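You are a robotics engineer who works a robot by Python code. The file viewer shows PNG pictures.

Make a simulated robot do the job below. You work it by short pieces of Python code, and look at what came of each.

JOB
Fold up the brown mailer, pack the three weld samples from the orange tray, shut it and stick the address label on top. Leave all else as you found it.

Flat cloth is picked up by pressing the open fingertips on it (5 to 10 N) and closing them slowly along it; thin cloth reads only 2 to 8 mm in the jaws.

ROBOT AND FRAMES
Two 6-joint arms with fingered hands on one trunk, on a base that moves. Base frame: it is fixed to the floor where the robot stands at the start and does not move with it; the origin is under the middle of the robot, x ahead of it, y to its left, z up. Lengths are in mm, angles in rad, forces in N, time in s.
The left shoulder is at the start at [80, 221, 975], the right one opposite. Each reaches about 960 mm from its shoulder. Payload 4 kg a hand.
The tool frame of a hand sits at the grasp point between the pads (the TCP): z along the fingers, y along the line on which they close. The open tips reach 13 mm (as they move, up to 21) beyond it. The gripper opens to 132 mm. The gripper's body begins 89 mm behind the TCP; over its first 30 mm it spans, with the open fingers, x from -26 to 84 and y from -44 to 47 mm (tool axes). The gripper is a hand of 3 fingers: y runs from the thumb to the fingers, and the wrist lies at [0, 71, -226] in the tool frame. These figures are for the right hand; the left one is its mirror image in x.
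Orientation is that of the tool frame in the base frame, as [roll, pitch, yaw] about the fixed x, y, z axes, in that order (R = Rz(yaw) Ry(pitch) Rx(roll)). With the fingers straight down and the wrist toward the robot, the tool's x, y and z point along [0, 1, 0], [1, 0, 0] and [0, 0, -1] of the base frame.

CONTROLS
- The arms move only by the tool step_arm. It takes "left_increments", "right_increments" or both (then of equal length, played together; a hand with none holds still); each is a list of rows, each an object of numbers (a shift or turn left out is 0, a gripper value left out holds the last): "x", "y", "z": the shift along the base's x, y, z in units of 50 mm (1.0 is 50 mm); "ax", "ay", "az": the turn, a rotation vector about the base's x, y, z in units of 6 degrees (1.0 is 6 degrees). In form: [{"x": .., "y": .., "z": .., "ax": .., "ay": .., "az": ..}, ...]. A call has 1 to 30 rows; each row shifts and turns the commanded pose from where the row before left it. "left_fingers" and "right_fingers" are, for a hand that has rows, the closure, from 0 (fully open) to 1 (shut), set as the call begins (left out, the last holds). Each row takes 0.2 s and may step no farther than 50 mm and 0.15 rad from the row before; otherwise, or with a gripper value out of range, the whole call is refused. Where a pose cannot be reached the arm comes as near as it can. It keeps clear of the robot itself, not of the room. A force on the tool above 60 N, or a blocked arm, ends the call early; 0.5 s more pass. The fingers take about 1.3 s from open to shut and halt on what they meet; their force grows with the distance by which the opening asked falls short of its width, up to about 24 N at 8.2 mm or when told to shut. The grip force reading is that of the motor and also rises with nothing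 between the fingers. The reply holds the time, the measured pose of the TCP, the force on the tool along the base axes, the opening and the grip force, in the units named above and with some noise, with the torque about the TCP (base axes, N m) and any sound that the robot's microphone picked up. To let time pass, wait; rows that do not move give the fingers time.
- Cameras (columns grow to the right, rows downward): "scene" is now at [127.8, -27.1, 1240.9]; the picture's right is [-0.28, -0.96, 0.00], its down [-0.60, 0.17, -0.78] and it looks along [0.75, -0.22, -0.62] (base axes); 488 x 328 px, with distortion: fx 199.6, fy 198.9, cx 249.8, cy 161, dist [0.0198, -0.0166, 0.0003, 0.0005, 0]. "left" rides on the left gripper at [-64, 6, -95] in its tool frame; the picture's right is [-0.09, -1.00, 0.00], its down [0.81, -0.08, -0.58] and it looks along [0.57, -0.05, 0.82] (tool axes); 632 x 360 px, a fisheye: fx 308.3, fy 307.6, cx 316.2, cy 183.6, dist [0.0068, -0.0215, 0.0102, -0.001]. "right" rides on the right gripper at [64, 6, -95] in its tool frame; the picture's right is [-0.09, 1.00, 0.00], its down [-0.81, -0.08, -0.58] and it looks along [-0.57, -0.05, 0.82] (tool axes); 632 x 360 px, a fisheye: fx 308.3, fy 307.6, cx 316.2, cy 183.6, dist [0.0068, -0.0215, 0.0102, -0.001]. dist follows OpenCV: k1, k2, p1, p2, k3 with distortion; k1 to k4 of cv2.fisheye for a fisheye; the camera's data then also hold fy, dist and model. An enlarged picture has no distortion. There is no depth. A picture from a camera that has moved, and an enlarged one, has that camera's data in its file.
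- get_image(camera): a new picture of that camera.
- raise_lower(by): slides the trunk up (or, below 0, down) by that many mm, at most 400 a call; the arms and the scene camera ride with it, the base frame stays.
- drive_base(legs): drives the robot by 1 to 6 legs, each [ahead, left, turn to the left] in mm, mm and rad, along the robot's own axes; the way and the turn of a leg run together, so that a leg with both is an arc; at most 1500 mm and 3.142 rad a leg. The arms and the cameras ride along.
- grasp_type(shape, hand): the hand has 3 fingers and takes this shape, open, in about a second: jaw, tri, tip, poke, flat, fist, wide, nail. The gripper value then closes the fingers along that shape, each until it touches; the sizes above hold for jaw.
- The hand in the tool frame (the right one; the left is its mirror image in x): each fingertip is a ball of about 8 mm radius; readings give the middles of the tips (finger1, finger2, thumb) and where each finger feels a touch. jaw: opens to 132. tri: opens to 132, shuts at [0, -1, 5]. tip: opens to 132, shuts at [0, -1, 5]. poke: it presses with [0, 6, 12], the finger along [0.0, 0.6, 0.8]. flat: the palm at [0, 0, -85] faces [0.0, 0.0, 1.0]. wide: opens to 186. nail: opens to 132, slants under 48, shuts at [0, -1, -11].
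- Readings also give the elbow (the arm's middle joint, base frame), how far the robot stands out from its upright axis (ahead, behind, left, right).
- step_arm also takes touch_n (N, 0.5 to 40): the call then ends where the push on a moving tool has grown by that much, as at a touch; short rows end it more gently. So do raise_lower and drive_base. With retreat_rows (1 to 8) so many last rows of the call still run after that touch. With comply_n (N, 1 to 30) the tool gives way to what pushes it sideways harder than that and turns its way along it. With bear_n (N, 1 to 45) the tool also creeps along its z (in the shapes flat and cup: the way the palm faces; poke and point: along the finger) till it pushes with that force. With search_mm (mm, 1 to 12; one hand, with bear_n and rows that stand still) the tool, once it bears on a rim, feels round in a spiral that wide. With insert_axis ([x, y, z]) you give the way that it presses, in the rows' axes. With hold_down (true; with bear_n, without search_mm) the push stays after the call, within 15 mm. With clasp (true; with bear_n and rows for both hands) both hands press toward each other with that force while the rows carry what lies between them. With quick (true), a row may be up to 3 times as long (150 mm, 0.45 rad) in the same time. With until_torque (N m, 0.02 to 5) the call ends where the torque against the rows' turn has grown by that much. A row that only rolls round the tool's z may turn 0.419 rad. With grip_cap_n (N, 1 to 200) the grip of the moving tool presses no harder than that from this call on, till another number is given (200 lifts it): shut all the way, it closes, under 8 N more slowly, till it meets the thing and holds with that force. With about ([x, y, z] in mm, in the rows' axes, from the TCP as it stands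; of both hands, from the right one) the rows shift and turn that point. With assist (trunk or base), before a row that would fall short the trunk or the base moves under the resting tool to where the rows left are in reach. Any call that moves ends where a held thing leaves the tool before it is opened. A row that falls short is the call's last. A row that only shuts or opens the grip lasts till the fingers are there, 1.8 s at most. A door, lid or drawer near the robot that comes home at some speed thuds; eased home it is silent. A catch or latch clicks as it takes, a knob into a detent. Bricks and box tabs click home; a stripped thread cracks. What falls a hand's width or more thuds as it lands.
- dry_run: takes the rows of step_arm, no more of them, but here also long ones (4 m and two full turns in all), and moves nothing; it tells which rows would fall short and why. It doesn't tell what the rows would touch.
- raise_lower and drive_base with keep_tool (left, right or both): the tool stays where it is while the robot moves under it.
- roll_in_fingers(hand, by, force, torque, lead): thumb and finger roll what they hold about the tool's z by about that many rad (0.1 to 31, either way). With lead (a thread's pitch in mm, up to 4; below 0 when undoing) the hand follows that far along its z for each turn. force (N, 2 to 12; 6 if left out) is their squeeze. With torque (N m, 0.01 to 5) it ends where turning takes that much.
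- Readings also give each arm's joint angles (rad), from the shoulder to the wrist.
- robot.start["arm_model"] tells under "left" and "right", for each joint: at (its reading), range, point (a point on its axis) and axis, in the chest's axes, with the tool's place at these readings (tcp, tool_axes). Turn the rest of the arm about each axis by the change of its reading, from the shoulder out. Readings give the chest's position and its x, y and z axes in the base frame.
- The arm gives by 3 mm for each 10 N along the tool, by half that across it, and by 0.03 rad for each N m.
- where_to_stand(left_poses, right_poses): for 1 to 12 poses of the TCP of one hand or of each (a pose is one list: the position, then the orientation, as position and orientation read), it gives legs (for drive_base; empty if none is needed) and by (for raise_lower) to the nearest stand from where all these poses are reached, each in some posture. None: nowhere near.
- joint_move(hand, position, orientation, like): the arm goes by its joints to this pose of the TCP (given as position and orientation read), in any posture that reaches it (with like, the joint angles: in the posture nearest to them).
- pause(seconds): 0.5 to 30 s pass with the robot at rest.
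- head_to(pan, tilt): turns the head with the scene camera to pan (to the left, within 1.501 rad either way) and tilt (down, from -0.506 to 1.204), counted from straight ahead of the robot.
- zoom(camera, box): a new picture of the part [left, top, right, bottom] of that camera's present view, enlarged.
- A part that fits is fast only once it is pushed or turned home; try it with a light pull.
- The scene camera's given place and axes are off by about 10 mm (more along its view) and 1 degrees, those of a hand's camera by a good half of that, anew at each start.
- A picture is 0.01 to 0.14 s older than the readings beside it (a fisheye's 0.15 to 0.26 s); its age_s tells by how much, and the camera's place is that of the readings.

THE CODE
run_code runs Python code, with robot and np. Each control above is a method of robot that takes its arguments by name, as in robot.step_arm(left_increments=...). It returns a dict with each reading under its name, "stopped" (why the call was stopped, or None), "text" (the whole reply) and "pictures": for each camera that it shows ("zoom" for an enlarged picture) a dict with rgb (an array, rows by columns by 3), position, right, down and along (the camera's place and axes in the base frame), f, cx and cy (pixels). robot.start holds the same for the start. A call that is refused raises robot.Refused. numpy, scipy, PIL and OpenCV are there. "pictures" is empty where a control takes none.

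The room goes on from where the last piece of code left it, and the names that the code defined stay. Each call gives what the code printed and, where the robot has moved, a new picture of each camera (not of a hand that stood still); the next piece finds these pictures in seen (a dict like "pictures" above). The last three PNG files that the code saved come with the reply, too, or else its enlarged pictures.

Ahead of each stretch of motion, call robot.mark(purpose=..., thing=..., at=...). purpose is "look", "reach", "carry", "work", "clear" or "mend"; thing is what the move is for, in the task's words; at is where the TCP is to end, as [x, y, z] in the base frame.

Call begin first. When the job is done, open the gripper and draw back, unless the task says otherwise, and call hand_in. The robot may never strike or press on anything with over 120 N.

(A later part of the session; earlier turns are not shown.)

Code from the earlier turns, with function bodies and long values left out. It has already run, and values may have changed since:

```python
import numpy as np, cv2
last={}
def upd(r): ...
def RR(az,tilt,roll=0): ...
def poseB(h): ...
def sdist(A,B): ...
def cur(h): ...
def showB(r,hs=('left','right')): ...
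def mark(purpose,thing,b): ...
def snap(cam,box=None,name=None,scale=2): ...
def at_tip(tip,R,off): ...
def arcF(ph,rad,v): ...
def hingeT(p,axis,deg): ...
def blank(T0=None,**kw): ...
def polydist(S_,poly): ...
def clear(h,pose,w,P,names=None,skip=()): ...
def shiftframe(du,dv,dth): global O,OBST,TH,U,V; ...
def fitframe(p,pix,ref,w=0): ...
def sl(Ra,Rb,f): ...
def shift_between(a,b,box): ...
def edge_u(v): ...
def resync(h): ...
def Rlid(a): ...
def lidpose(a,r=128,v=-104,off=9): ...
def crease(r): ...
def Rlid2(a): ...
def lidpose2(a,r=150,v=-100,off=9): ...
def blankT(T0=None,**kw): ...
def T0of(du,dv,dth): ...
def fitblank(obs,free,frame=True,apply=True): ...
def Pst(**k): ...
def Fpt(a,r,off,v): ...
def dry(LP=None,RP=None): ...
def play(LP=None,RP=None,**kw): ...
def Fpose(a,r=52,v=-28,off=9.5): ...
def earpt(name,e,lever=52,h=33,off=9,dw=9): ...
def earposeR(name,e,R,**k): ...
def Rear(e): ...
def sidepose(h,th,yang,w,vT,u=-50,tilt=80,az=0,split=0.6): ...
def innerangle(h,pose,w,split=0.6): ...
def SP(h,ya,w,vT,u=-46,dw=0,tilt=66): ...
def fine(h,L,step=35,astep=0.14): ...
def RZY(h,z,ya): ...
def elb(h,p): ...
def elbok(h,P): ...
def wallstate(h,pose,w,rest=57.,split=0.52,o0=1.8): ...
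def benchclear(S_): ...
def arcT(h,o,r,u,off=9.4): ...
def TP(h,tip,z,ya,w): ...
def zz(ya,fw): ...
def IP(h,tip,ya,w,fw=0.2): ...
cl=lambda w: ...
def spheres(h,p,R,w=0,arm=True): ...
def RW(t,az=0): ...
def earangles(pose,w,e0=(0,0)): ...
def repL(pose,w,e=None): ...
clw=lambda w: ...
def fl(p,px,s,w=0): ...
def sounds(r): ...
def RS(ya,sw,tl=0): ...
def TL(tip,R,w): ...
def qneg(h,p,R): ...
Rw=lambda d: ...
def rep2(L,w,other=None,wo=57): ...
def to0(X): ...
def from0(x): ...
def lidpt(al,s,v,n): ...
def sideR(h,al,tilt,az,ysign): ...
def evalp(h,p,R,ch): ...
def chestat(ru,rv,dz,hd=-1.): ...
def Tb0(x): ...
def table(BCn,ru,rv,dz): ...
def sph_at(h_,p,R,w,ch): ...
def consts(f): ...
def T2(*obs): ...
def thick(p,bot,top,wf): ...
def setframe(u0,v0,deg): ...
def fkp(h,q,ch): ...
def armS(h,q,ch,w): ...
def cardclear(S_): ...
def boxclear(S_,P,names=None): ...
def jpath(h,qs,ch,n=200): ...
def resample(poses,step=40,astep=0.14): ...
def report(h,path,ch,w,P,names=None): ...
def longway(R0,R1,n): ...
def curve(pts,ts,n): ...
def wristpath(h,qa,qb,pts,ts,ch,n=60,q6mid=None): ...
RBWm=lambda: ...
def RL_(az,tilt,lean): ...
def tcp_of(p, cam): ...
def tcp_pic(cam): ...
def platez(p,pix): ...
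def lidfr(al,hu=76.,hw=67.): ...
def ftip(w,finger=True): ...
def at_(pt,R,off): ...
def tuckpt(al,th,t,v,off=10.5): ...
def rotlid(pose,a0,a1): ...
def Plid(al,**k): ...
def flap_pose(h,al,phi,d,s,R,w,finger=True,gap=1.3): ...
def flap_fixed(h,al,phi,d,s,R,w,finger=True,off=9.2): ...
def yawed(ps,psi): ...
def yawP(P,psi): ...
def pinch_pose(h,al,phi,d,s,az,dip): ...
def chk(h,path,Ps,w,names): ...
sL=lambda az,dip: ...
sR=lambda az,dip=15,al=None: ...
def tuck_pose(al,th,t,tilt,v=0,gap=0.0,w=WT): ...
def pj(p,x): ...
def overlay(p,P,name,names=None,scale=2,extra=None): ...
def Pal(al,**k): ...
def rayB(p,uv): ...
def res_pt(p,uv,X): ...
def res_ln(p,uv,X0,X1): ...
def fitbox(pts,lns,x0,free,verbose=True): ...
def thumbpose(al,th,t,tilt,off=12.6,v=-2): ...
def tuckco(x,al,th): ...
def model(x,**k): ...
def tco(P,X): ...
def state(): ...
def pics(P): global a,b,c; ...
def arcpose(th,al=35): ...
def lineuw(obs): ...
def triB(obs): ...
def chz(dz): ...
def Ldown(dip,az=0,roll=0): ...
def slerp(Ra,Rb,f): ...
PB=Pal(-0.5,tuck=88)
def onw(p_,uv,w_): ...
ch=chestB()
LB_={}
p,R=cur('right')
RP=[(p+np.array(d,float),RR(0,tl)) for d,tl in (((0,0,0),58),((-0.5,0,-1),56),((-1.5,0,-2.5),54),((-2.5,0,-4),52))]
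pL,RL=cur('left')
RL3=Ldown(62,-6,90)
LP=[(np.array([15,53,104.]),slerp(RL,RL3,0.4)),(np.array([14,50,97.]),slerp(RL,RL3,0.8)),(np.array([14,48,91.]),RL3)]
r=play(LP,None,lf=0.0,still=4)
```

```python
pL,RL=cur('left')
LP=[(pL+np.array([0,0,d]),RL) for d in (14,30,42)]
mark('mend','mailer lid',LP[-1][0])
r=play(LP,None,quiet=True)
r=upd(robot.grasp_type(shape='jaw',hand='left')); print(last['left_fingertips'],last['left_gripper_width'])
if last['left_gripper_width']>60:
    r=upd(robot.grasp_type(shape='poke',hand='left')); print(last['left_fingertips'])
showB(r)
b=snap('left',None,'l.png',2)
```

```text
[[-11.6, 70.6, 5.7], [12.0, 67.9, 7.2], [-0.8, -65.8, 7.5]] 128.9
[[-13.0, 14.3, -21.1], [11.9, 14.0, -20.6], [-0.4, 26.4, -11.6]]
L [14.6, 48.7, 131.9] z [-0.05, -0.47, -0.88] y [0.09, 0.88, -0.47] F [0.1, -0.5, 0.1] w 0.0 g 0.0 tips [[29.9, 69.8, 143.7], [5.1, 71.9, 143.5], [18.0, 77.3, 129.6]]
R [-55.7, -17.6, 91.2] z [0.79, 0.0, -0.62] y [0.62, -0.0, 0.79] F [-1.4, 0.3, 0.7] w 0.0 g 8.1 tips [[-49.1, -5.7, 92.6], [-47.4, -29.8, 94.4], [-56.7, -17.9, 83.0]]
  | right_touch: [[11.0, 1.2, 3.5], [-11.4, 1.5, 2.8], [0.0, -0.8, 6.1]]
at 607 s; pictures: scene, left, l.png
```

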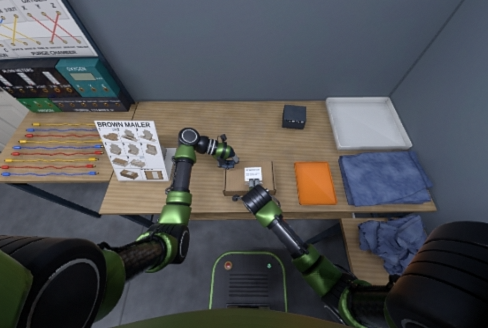

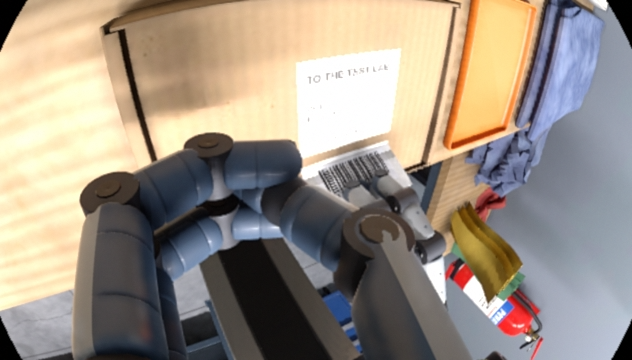

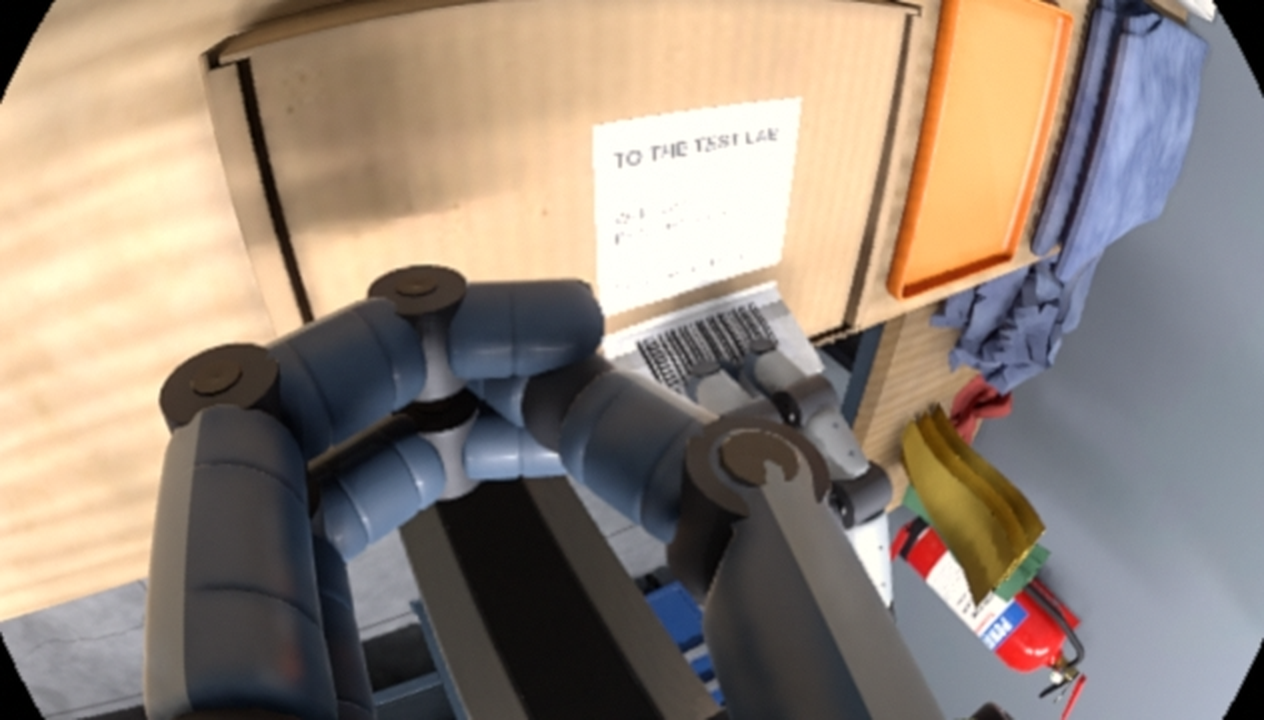

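```python
r=upd(robot.grasp_type(shape='jaw',hand='left')); resync('left')
pL,RL=cur('left'); RL4=Ldown(86,-4,90); WL=98; TL=ftip(WL,False)
goal=at_([16,44,72.5],RL4,TL)[0]; print(pL,goal)
LP=[(pL+(goal+np.array([0,0,22.])-pL)*f,slerp(RL,RL4,min(1,f*1.25))) for f in (0.22,0.45,0.7,0.9,1)]+[(goal+np.array([0,0,d]),RL4) for d in (12,5,0)]
report('left',LP,ch,WL,PB,['lid','bL'])
m,q=evalp('left',*LP[-1],ch); m2,q2=evalp('right',np.array([-27,-19,136.]),RR(0,74),ch); print('arm-arm',sdist(armS('left',q,ch,WL),armS('right',q2,ch,0)))
ps=at_([28,-19,73],RL4,TL); report('left',[ps],ch,WL,PB,['lid','bL']); m,q=evalp('left',*ps,ch); m2,q2=evalp('right',np.array([-36,-19,96.]),RR(0,56),ch); print('arm-arm',sdist(armS('left',q,ch,WL),armS('right',q2,ch,16)), ps[0]+RL4@ftip(WL))
```

```text
[ 14.  48. 133.] [ 20.0545106  101.98220289  72.24486791]
0 [ 15.  60. 124.] z [-0.04 -0.36 -0.93] m 0.34 [-0.03  0.16  1.55  1.08 -1.67  1.68] bL 23.1 card 155 low 91
1 [ 17.  72. 116.] z [-0.02 -0.25 -0.97] m 0.34 [-0.05  0.16  1.57  0.96 -1.67  1.71] bL 23.9 card 167 low 89
2 [ 18.  86. 106.] z [-0.01 -0.12 -0.99] m 0.34 [-0.09  0.16  1.59  0.82 -1.66  1.73] bL 30.0 card 180 low 86
3 [19. 97. 98.] z [-0.   -0.07 -1.  ] m 0.35 [-0.09  0.16  1.58  0.77 -1.66  1.72] lid 24.4 card 180 low 81
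4 [ 20. 102.  94.] z [-0.   -0.07 -1.  ] m 0.35 [-0.07  0.16  1.57  0.77 -1.66  1.71] lid 20.6 card 174 low 77
5 [ 20. 102.  84.] z [-0.   -0.07 -1.  ] m 0.37 [-0.07  0.16  1.54  0.77 -1.64  1.69] lid 10.6 card 172 low 67
6 [ 20. 102.  77.] z [-0.   -0.07 -1.  ] m 0.38 [-0.07  0.16  1.52  0.77 -1.63  1.67] lid 3.6 card 170 low 60
7 [ 20. 102.  72.] z [-0.   -0.07 -1.  ] m 0.39 [-0.07  0.16  1.51  0.77 -1.62  1.66] lid -1.4 card 168 low 55
arm-arm 56.04623388579496
0 [32. 39. 73.] z [-0.   -0.07 -1.  ] m 0.50 [-0.21  0.22  1.42  0.76 -1.51  1.74] lid -6.0 card 219 low 56
arm-arm 34.6533573874314 [36.01749011 95.6554503  63.76000172]
at 608 s; pictures: scene, left
```

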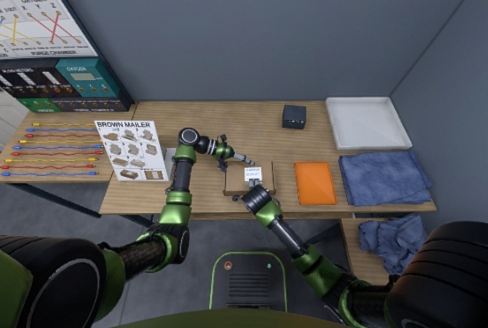

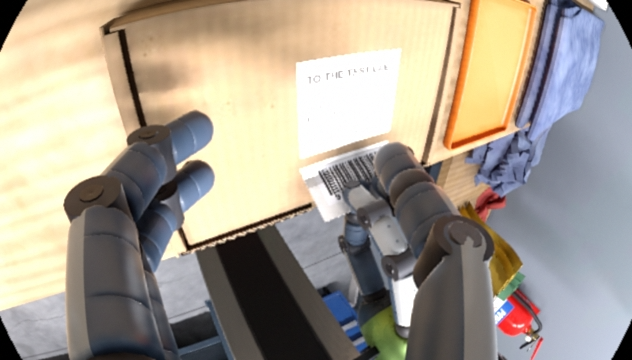

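```python
RL4=Ldown(92,-4,90); goal=at_([10,44,72.0],RL4,TL)[0]
LP=[(pL+(goal+np.array([0,0,22.])-pL)*f,slerp(RL,RL4,min(1,f*1.2))) for f in (0.2,0.42,0.64,0.85,1)]+[(goal+np.array([0,0,d]),RL4) for d in (12,5,0)]
mark('mend','mailer lid',goal)
r=play(LP,None,lf=cl(WL),still=3)
state()
a=snap('scene',[215,145,290,205],'s.png',2)
```

```text
L [12.5, 103.2, 80.4] z [-0.0, 0.02, -1.0] y [0.07, 1.0, 0.02] F [-0.7, 0.1, 3.1] w 98.6 g 0.1 tips [[28.3, 159.5, 76.4], [3.9, 160.6, 76.4], [8.5, 45.7, 74.7]]
  | left_mean force: [-0.59, 0.62, 3.37]
  | left_touch: [-, -, [-5.1, -63.8, 13.3]]
  | right_mean force: [-0.86, 0.5, 0.07]
  | right_touch: [[11.0, 1.2, 3.6], [-11.7, 0.5, 3.4], [0.2, -1.1, 6.3]]
left [ 12.5 103.2  80.4] [[-11.9, 57.1, 5.2], [12.5, 56.5, 5.3], [0.0, -57.8, 4.5]] [None, None, [-5.1, -63.8, 13.3]] [-0.24, -0.05, -0.05]
right [-55.8 -17.7  91.1] [[11.9, 5.1, 4.3], [-11.8, 6.1, 5.0], [-0.3, -7.1, 4.3]] [[11.0, 1.2, 3.6], [-11.7, 0.5, 3.4], [0.2, -1.1, 6.3]] [0.0, 0.0, 0.02]
at 611 s; pictures: scene, left, s.png
```

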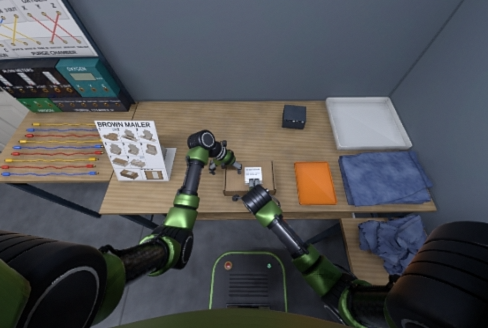

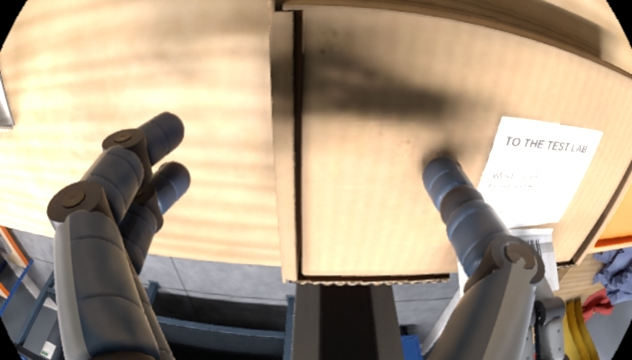

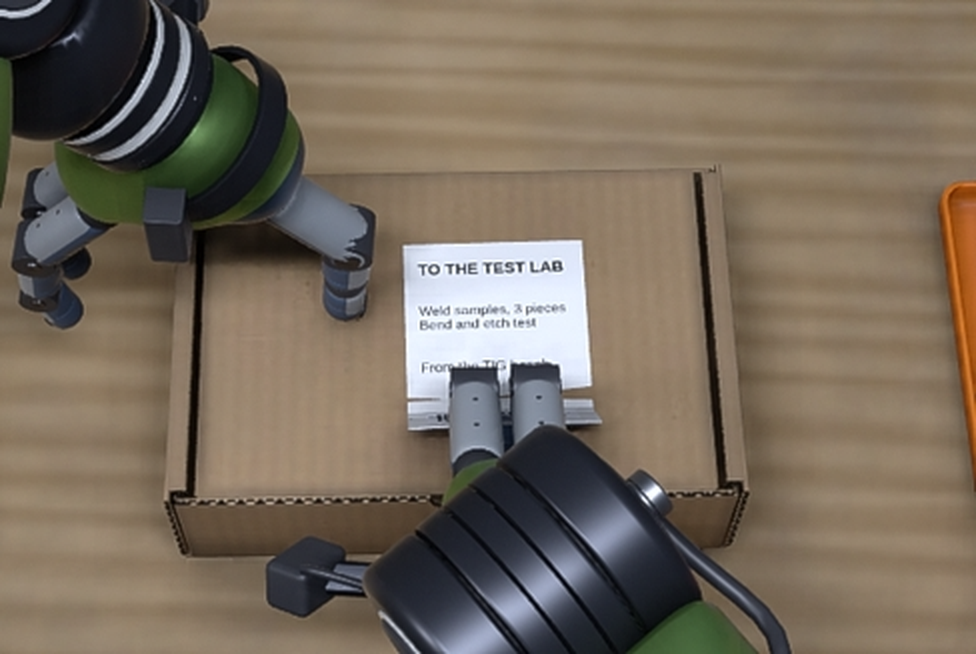

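```python
p,R=cur('right'); print(p)
RP=[(np.array([u_,p[1]-1.5*f,w_]),RR(0,tl)) for u_,w_,tl,f in ((-54,98,55,0),(-51,106,59,0.2),(-46,114,63,0.4),(-40,122,68,0.6),(-34,128,72,0.8),(-28,132,76,1))]
mark('mend','address label',RP[-1][0])
r=play(None,RP,touch_n=10,still=3)
print(r['stopped']); state()
c=snap('right',None,'r.png',2); b=snap('left',None,'l.png',2); a=snap('scene',[215,145,290,205],'s.png',2)
```

```text
[-55.45185859 -17.00931707  92.2939293 ]
R [-27.7, -19.8, 131.3] z [0.97, 0.0, -0.24] y [0.24, -0.0, 0.97] F [0.2, -0.4, 0.7] w 0.0 g 7.9 tips [[-22.8, -7.4, 134.6], [-21.4, -31.4, 135.0], [-25.0, -18.5, 123.1]]
  | left_mean force: [-0.04, 0.36, 3.31]
  | left_touch: [-, -, [-5.1, -63.8, 13.2]]
  | right_mean force: [0.24, -0.01, -0.11]
  | right_touch: [[10.8, 0.8, 3.5], [-11.0, -1.4, 4.3], [-0.6, 0.3, 4.6]]
None
left [ 12.7 102.9  80.3] [[-11.9, 57.1, 5.2], [12.5, 56.5, 5.3], [-0.0, -57.8, 4.5]] [None, None, [-5.1, -63.8, 13.2]] [-0.21, -0.07, -0.01]
right [-27.7 -19.8 131.3] [[12.4, 4.3, 4.0], [-11.6, 5.1, 5.1], [1.3, -7.3, 4.6]] [[10.8, 0.8, 3.5], [-11.0, -1.4, 4.3], [-0.6, 0.3, 4.6]] [0.0, 0.05, -0.01]
at 614 s; pictures: scene, right, r.png, l.png, s.png
```

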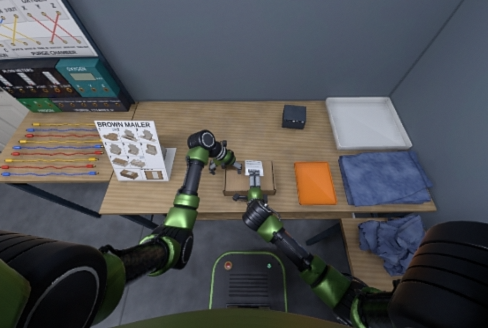

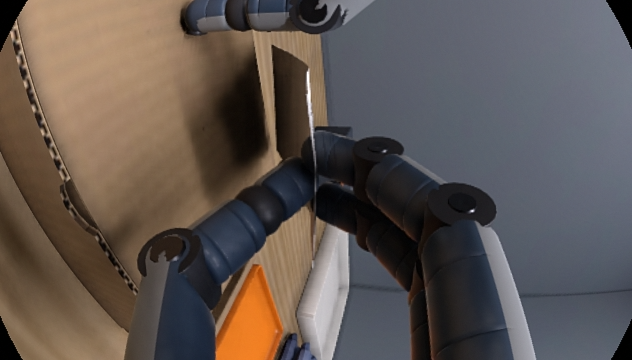

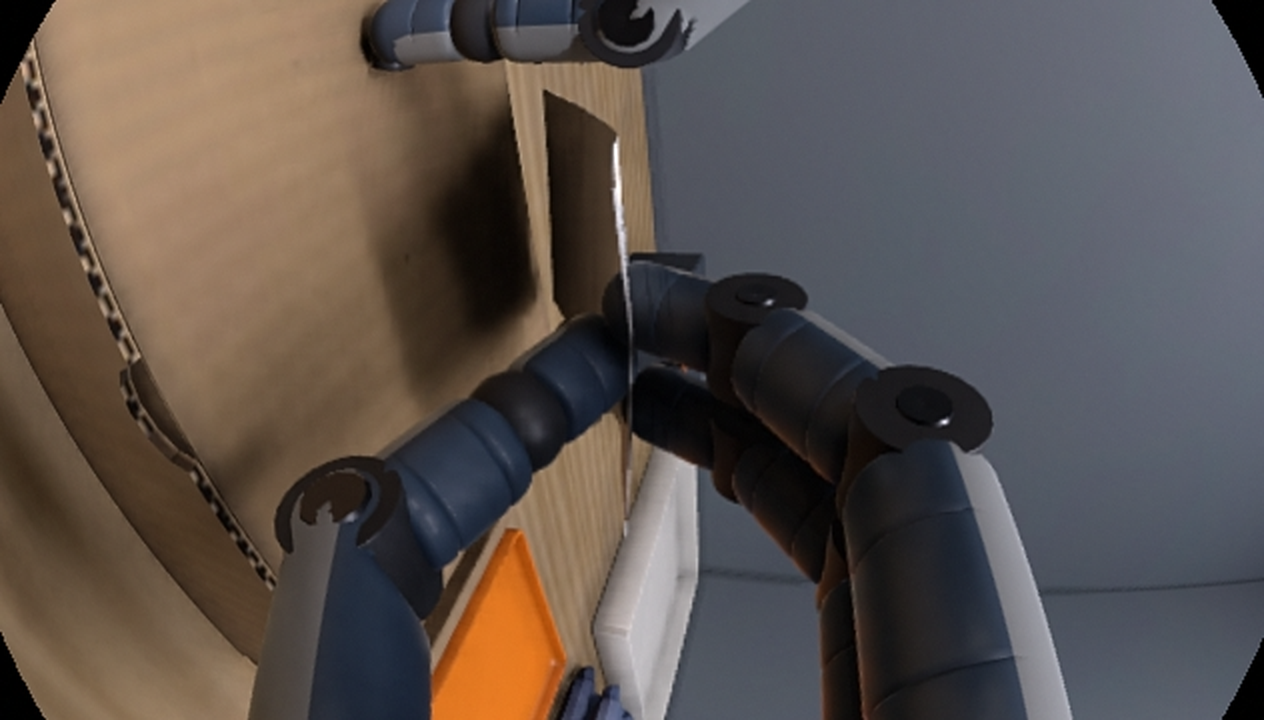

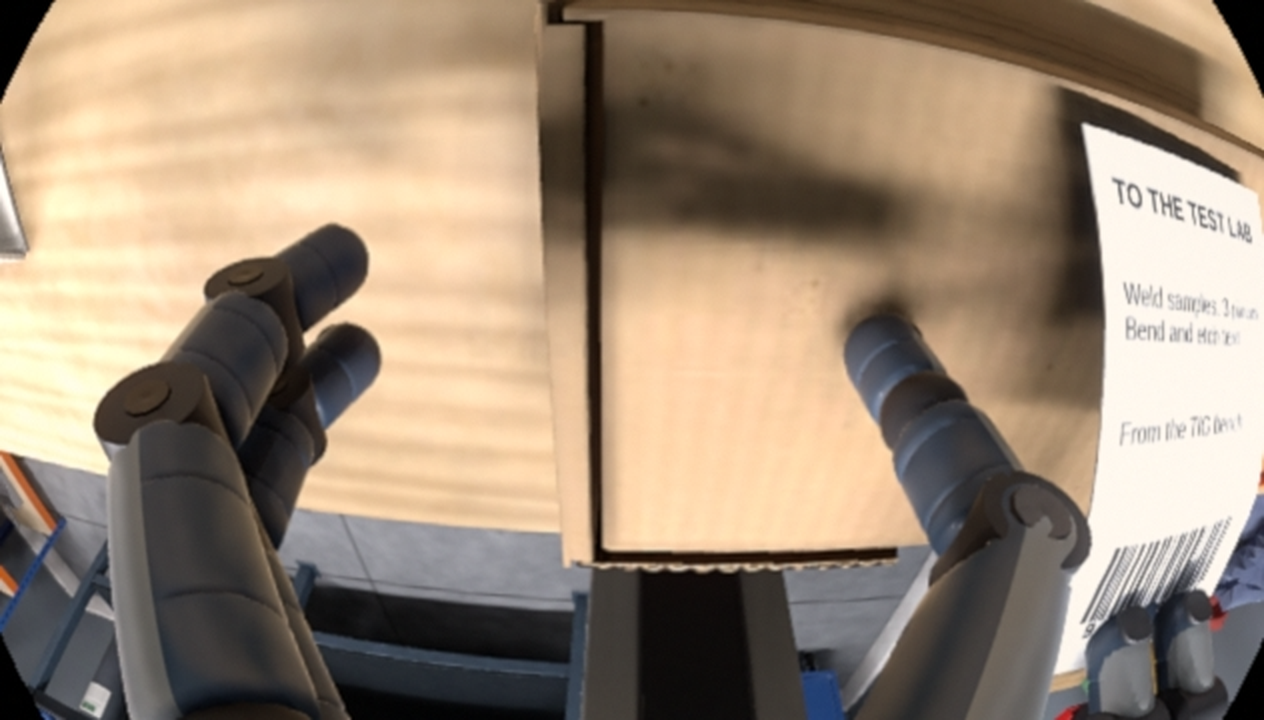

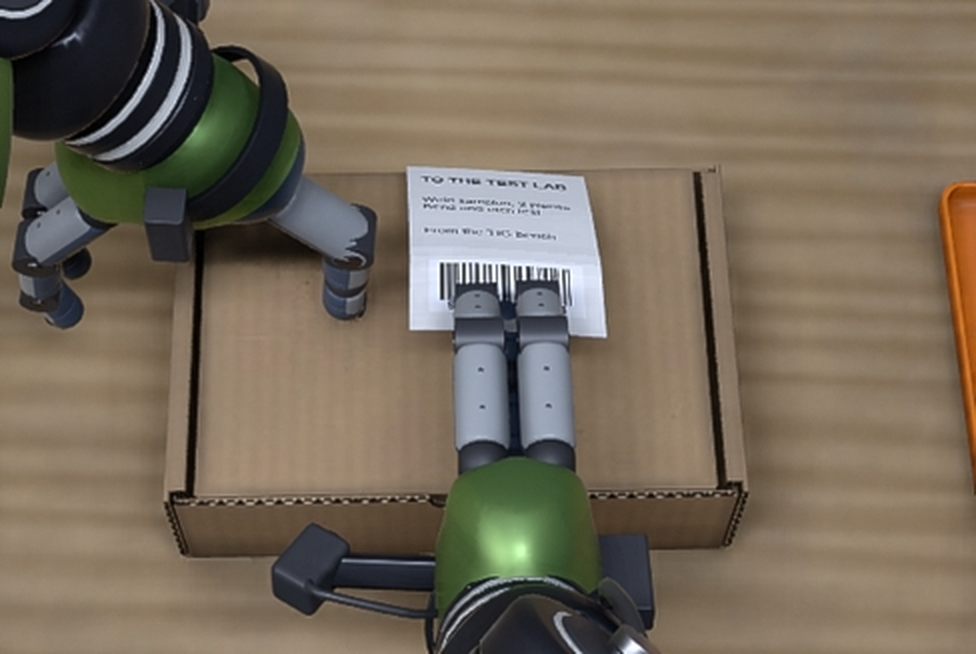

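```python
p,R=poseB('right')
for n,obs in (('BL',[(a,(407,166)),(c,(543,89)),(b,(1082,123))]),('BR',[(a,(583,176)),(b,(1256,191))]),('FL',[(a,(409,329)),(b,(1056,675))]),('FR',[(a,(607,337)),(c,(626,537))])):
    X,e=triB(obs); LB_[n]=X; print(n,X.round(1),e,((X-p)@R).round(1))
for k1,k2 in (('BL','BR'),('FL','FR')):
    d=LB_[k1]-LB_[k2]; print('yaw',np.degrees(np.arctan2(-d[0],d[1])),'roll',np.degrees(np.arctan2(d[2],d[1])))
for n,p_,uv,w_ in (('lid BR',a,(693,171),67.5),('lid BL',b,(604,8),67.5),('lid FL',a,(196,495),65.5),('lid FR',a,(717,488),65.5)): print(n,onw(p_,uv,w_).round(1))
```

```text
BL [67.9 17.7 81.8] [0.8, 0.4, 0.7] [ 36.9 -24.8 105. ]
BR [ 65.4 -58.3  74.8] [0.9, 0.9] [-39.1 -31.9 103.9]
FL [-31.   12.2 135.8] [6.1, 6.1] [32.   3.4 -4.2]
FR [-37.4 -59.1 130.2] [0.1, 0.1] [-39.3  -3.3  -9.4]
yaw -1.8943906251563118 roll 5.250499541734914
yaw -5.157881208099278 roll 4.50281707199903
lid BR [  70.1 -106.5   67.5]
lid BL [ 75.5 105.5  67.5]
lid FL [-73.9 104.2  65.5]
lid FR [ -75.3 -105.5   65.5]
at 614 s; pictures: none, as the robot has not moved
```

```python
p,R=cur('right'); v0=p[1]+0.5
lay=[(np.array([u_,v0,w_]),RR(0,tl)) for u_,w_,tl in ((-34,129,76),(-37.5,123,76),(-38.5,117,74),(-40,110,69),(-41.5,103,62),(-42,96,55),(-41.8,90,49))]
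report('right',lay[-2:],ch,0,PB,['lid','F'])
mark('mend','address label',lay[-1][0])
r=play(None,lay,still=3)
state()
c=snap('right',None,'r.png',2); b=snap('left',None,'l.png',2); a=snap('scene',[215,145,290,205],'s.png',2)
```

```text
0 [-42. -18.  96.] z [ 0.82  0.   -0.57] m 0.54 [-0.7  -0.21  1.87 -0.16 -1.47  0.67] F 17.6 card 365 low 81
1 [-42. -18.  90.] z [ 0.75  0.   -0.66] m 0.44 [-0.66 -0.16  1.86 -0.09 -1.57  0.62] lid 14.5 card 362 low 80
R [-42.9, -18.2, 91.0] z [0.75, 0.0, -0.66] y [0.66, -0.0, 0.75] F [0.6, 0.9, -0.2] w 0.0 g 8.1 tips [[-38.5, -6.2, 91.4], [-35.4, -30.0, 92.2], [-44.3, -16.9, 82.5]]
  | left_mean force: [-0.4, 0.4, 3.47]
  | left_touch: [-, -, [-5.4, -64.5, 11.9]]
  | right_mean force: [-0.1, -0.27, 0.18]
  | right_touch: [[10.3, 0.1, 5.0], [-10.7, 0.9, 4.7], [0.0, -0.4, 4.7]]
left [ 12.8 103.2  80.6] [[-11.9, 57.1, 5.2], [12.5, 56.5, 5.3], [0.0, -57.8, 4.5]] [None, None, [-5.4, -64.5, 11.9]] [-0.23, -0.06, 0.03]
right [-42.9 -18.2  91. ] [[12.0, 3.2, 3.1], [-11.8, 5.8, 4.8], [1.3, -7.3, 4.6]] [[10.3, 0.1, 5.0], [-10.7, 0.9, 4.7], [0.0, -0.4, 4.7]] [0.03, -0.01, -0.07]
at 616 s; pictures: scene, right, r.png, l.png, s.png
```

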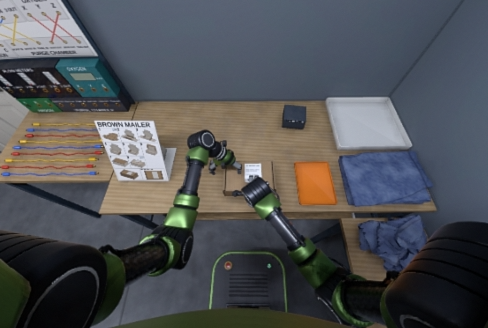

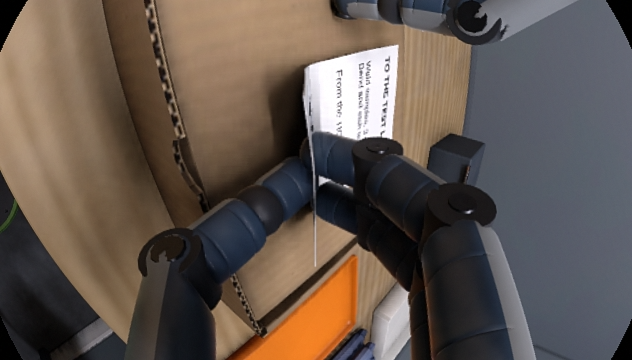

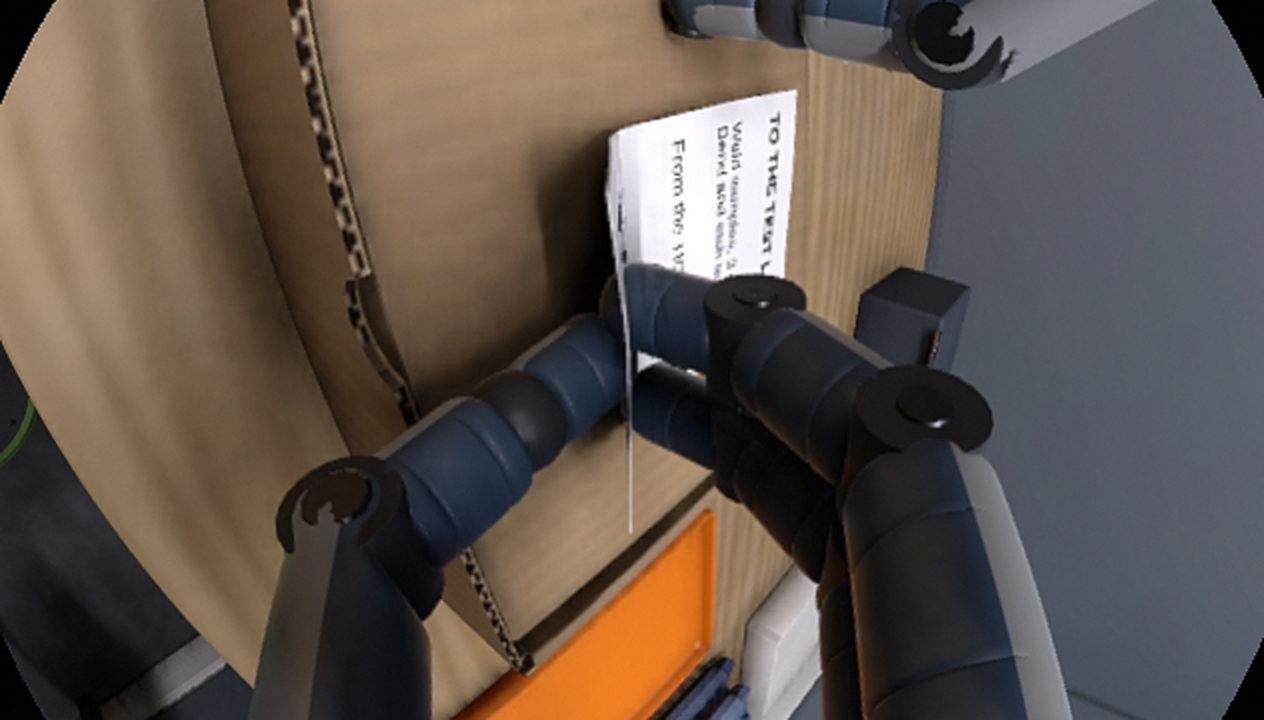

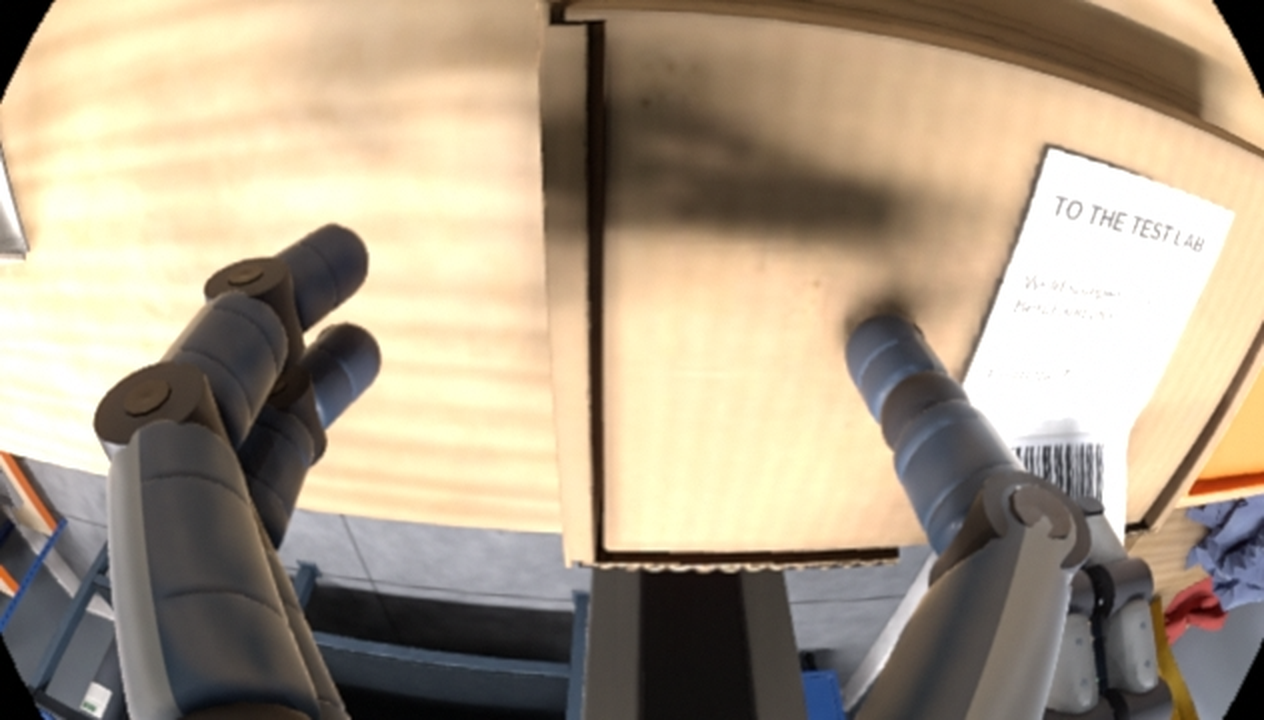

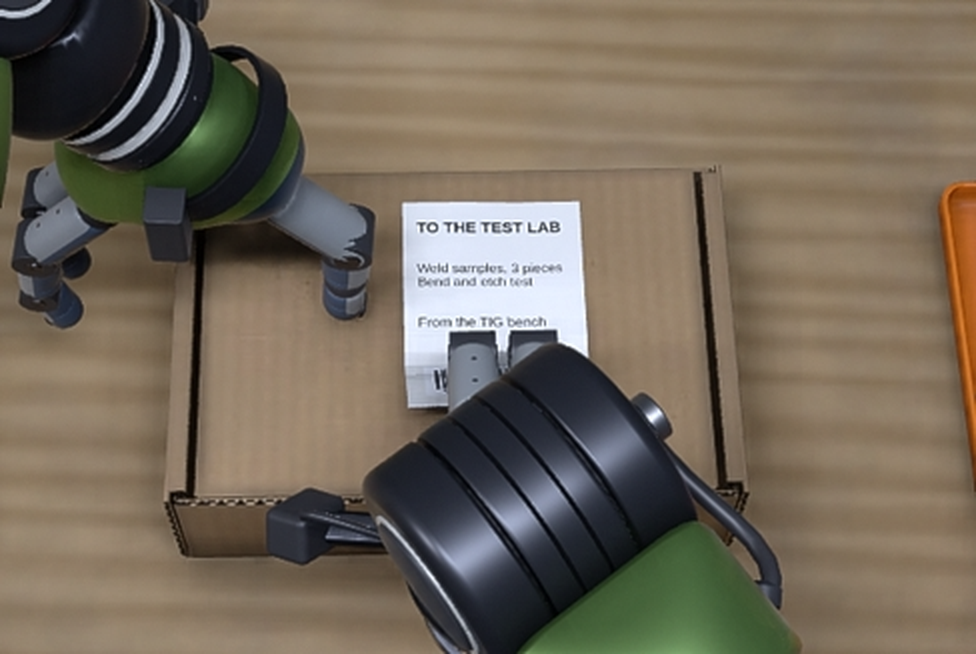

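```python
for n,obs in (('BL',[(a,(402,202)),(c,(796,90)),(b,(1048,146))]),('BR',[(a,(579,201)),(b,(1233,213))]),('FL',[(a,(408,407)),(c,(606,175))])):
    X,e=triB(obs); LB_[n]=X; print(n,X.round(1),e)
RL5=Ldown(80,-2,90); T132=np.array([0,-75,4.])
for u_ in (27,-2,-38):
    ps=at_([u_,-11,74.5],RL5,T132); report('left',[ps],ch,132,PB,['bL','oL']); print((ps[0]+RL5@np.array([12,74,5.])).round(0))
m,q=evalp('left',*at_([27,-11,74.5],RL5,T132),ch); print('arm-arm',sdist(armS('left',q,ch,132),armS('right',np.array(last['right_joint angles']),ch,16)))
pL,RL=cur('left'); goal=at_([27,-11,79],RL5,T132)[0]
LP=[(pL+np.array([0,3,14.]),RL),(pL+np.array([3,-4,26.]),slerp(RL,RL5,0.3)),(0.5*(pL+goal)+np.array([0,0,28.]),slerp(RL,RL5,0.65)),(goal+np.array([-1,4,18.]),RL5),(goal+np.array([0,0,7.]),RL5),(goal,RL5)]
report('left',LP,ch,132,PB,['bL','oL','lid']); print([(p+R@T132).round(0).tolist() for p,R in LP])
```

```text
BL [58.4 17.6 69.7] [3.3, 0.9, 3.0]
BR [ 56.2 -56.5  70.4] [1.5, 1.5]
FL [-48.   19.5  92.3] [1.3, 1.3]
0 [30. 64. 65.] z [-0.01 -0.17 -0.98] m 0.49 [-0.11  0.19  1.42  0.87 -1.52  1.67] bL 10.7 card 174 low 40
[ 20. 136.  48.]
0 [ 1. 64. 65.] z [-0.01 -0.17 -0.98] m 0.48 [-0.12  0.11  1.52  0.87 -1.52  1.69] bL 10.7 card 187 low 40
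[ -9. 136.  48.]
0 [-35.  64.  65.] z [-0.01 -0.17 -0.98] m 0.48 [-0.13  0.01  1.63  0.86 -1.52  1.71] bL 10.7 card 206 low 40
[-45. 136.  48.]
arm-arm 43.02207023545323
0 [ 14. 105.  92.] z [ 0.    0.03 -1.  ] m 0.35 [-0.12  0.15  1.6   0.66 -1.66  1.75] lid 11.3 card 197 low 77
1 [ 17.  98. 104.] z [-0.   -0.03 -1.  ] m 0.34 [-0.11  0.15  1.61  0.73 -1.67  1.76] lid 28.0 card 191 low 89
2 [ 22.  83. 102.] z [-0.   -0.1  -0.99] m 0.38 [-0.1   0.16  1.58  0.8  -1.63  1.75] lid 31.5 card 186 low 81
3 [29. 68. 88.] z [-0.01 -0.17 -0.98] m 0.44 [-0.1   0.18  1.49  0.87 -1.57  1.71] bL 16.8 card 177 low 62
4 [30. 64. 77.] z [-0.01 -0.17 -0.98] m 0.47 [-0.11  0.18  1.46  0.87 -1.54  1.69] bL 11.7 card 177 low 51
5 [30. 64. 70.] z [-0.01 -0.17 -0.98] m 0.48 [-0.11  0.19  1.43  0.87 -1.52  1.68] lid 4.9 card 175 low 44
[[9.0, 30.0, 85.0], [13.0, 23.0, 102.0], [18.0, 8.0, 105.0], [26.0, -7.0, 97.0], [27.0, -11.0, 86.0], [27.0, -11.0, 79.0]]
at 616 s; pictures: none, as the robot has not moved
```

```python
mark('work','address label',goal-np.array([0,0,5.]))
r=play(LP,None,lf=0.0)
r=play([cur('left')]*7,None,bear_n=18,insert_axis=[0,0,-1],hold_down=True)
state()
c=snap('right',None,'r.png',2); a=snap('scene',[215,145,290,205],'s.png',2)
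```

```text
L [30.0, 64.6, 68.3] z [-0.01, -0.17, -0.98] y [0.03, 0.98, -0.17] F [0.4, -0.6, -0.4] w 131.7 g 0.0 tips [[44.7, 136.0, 50.3], [20.2, 136.6, 51.2], [26.9, -10.2, 76.8]]
  | right_touch: [[10.8, 0.7, 3.3], [-10.5, 0.3, 4.8], [0.1, -0.1, 5.1]]
L [29.6, 65.3, 58.9] z [-0.01, -0.22, -0.98] y [0.04, 0.97, -0.22] F [-2.5, 2.5, 16.0] w 131.7 g 0.0 tips [[44.9, 135.6, 37.5], [20.4, 136.4, 38.3], [25.5, -11.6, 73.8]]
  | left_mean force: [-2.1, 2.15, 11.03]
  | left_still pressing with: 18
  | left_touch: [-, -, [-0.2, -77.4, 8.9]]
  | right_mean force: [0.96, 1.2, -1.56]
  | right_touch: [[11.2, 0.0, 4.4], [-11.2, -0.4, 5.1], [0.4, -0.3, 5.5]]
left [29.6 65.3 58.9] [[-12.4, 73.9, 5.3], [12.1, 73.5, 4.5], [1.0, -78.4, 2.5]] [None, None, [-0.2, -77.4, 8.9]] [-1.27, -0.25, -0.15]
right [-41.7 -18.1  90.4] [[12.2, 2.6, 3.8], [-12.3, 5.7, 6.1], [1.3, -7.3, 4.6]] [[11.2, 0.0, 4.4], [-11.2, -0.4, 5.1], [0.4, -0.3, 5.5]] [-0.01, 0.0, 0.03]
at 620 s; pictures: scene, left, r.png, s.png
```

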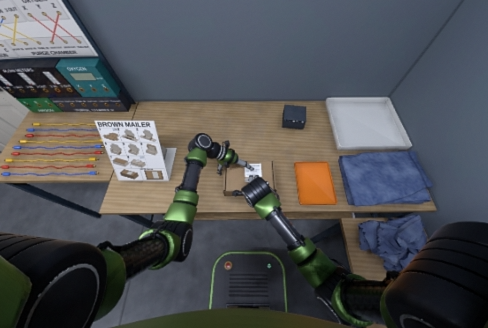

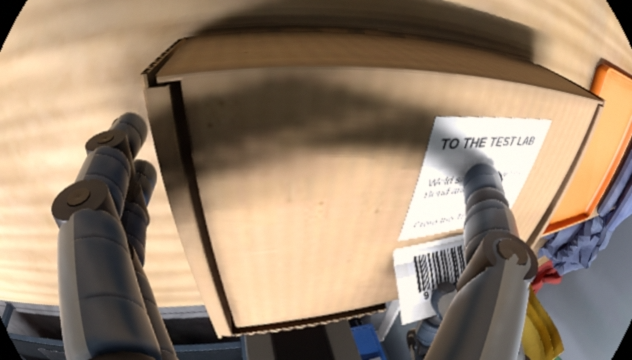

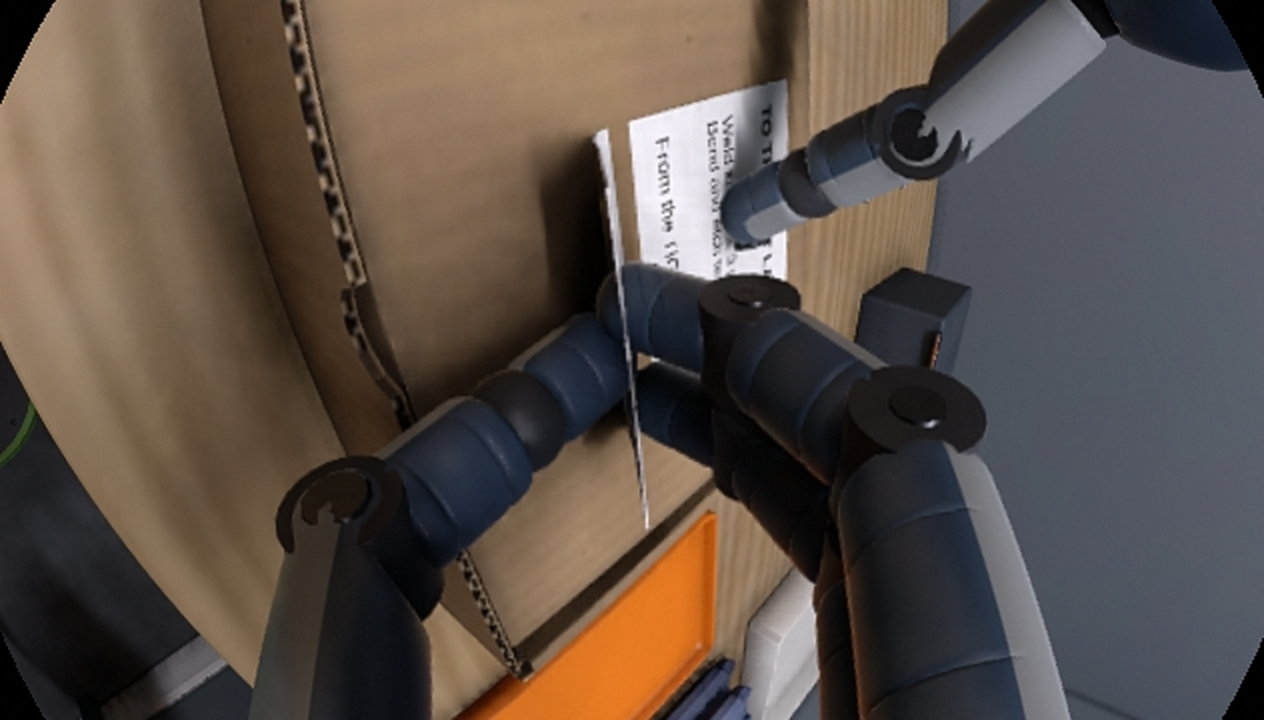

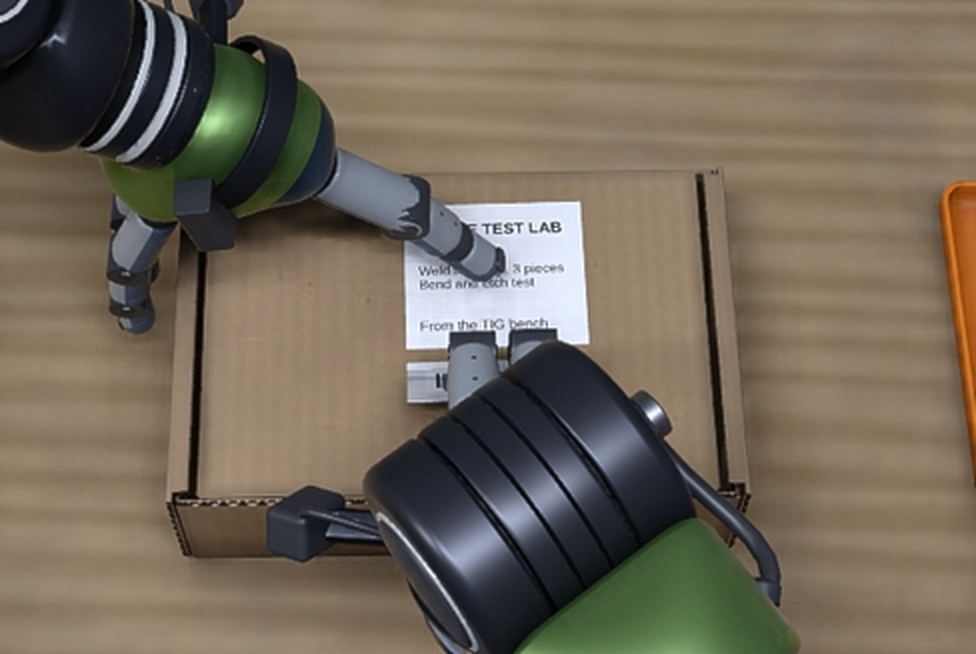

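```python
p,R=cur('right'); print(p)
RP=[(p+np.array(d,float),R) for d in ((2,0,3),(2.5,0,3.5),(2.5,0,3.5),(-1,0,3.5),(-5,0,3.5),(-9,0,3.5),(-13,0,3.5))]
mark('clear','address label',RP[-1][0])
r=play(None,RP,rf=cl(15),touch_n=14,still=3)
print(r['stopped']); state()
c=snap('right',None,'r.png',2); b=snap('left',None,'l.png',2); a=snap('scene',[215,145,290,205],'s.png',2)
```

```text
[-41.8        -18.00931707  90.        ]
R [-54.6, -20.5, 93.1] z [0.75, 0.0, -0.66] y [0.66, -0.0, 0.75] F [3.5, 0.4, -3.3] w 14.9 g 0.0 tips [[-41.5, -8.1, 101.0], [-41.7, -33.1, 101.2], [-62.2, -20.7, 79.1]]
  | left_mean force: [-3.77, -1.1, 18.65]
  | left_still pressing with: 18
  | left_touch: [-, -, [0.2, -73.9, 10.5]]
  | right_mean force: [7.08, 1.7, -3.8]
  | right_touch: [-, -, [-0.1, -7.0, 4.3]]
None
left [29.6 62.3 59. ] [[-12.4, 73.9, 5.3], [12.1, 73.5, 4.5], [0.1, -75.2, 4.1]] [None, None, [0.2, -73.9, 10.5]] [-1.35, -0.3, -0.22]
right [-54.6 -20.5  93.1] [[12.4, 14.5, 4.7], [-12.6, 14.6, 4.4], [-0.2, -15.6, 3.4]] [None, None, [-0.1, -7.0, 4.3]] [-0.04, -0.03, -0.01]
at 622 s; pictures: scene, right, r.png, l.png, s.png
```

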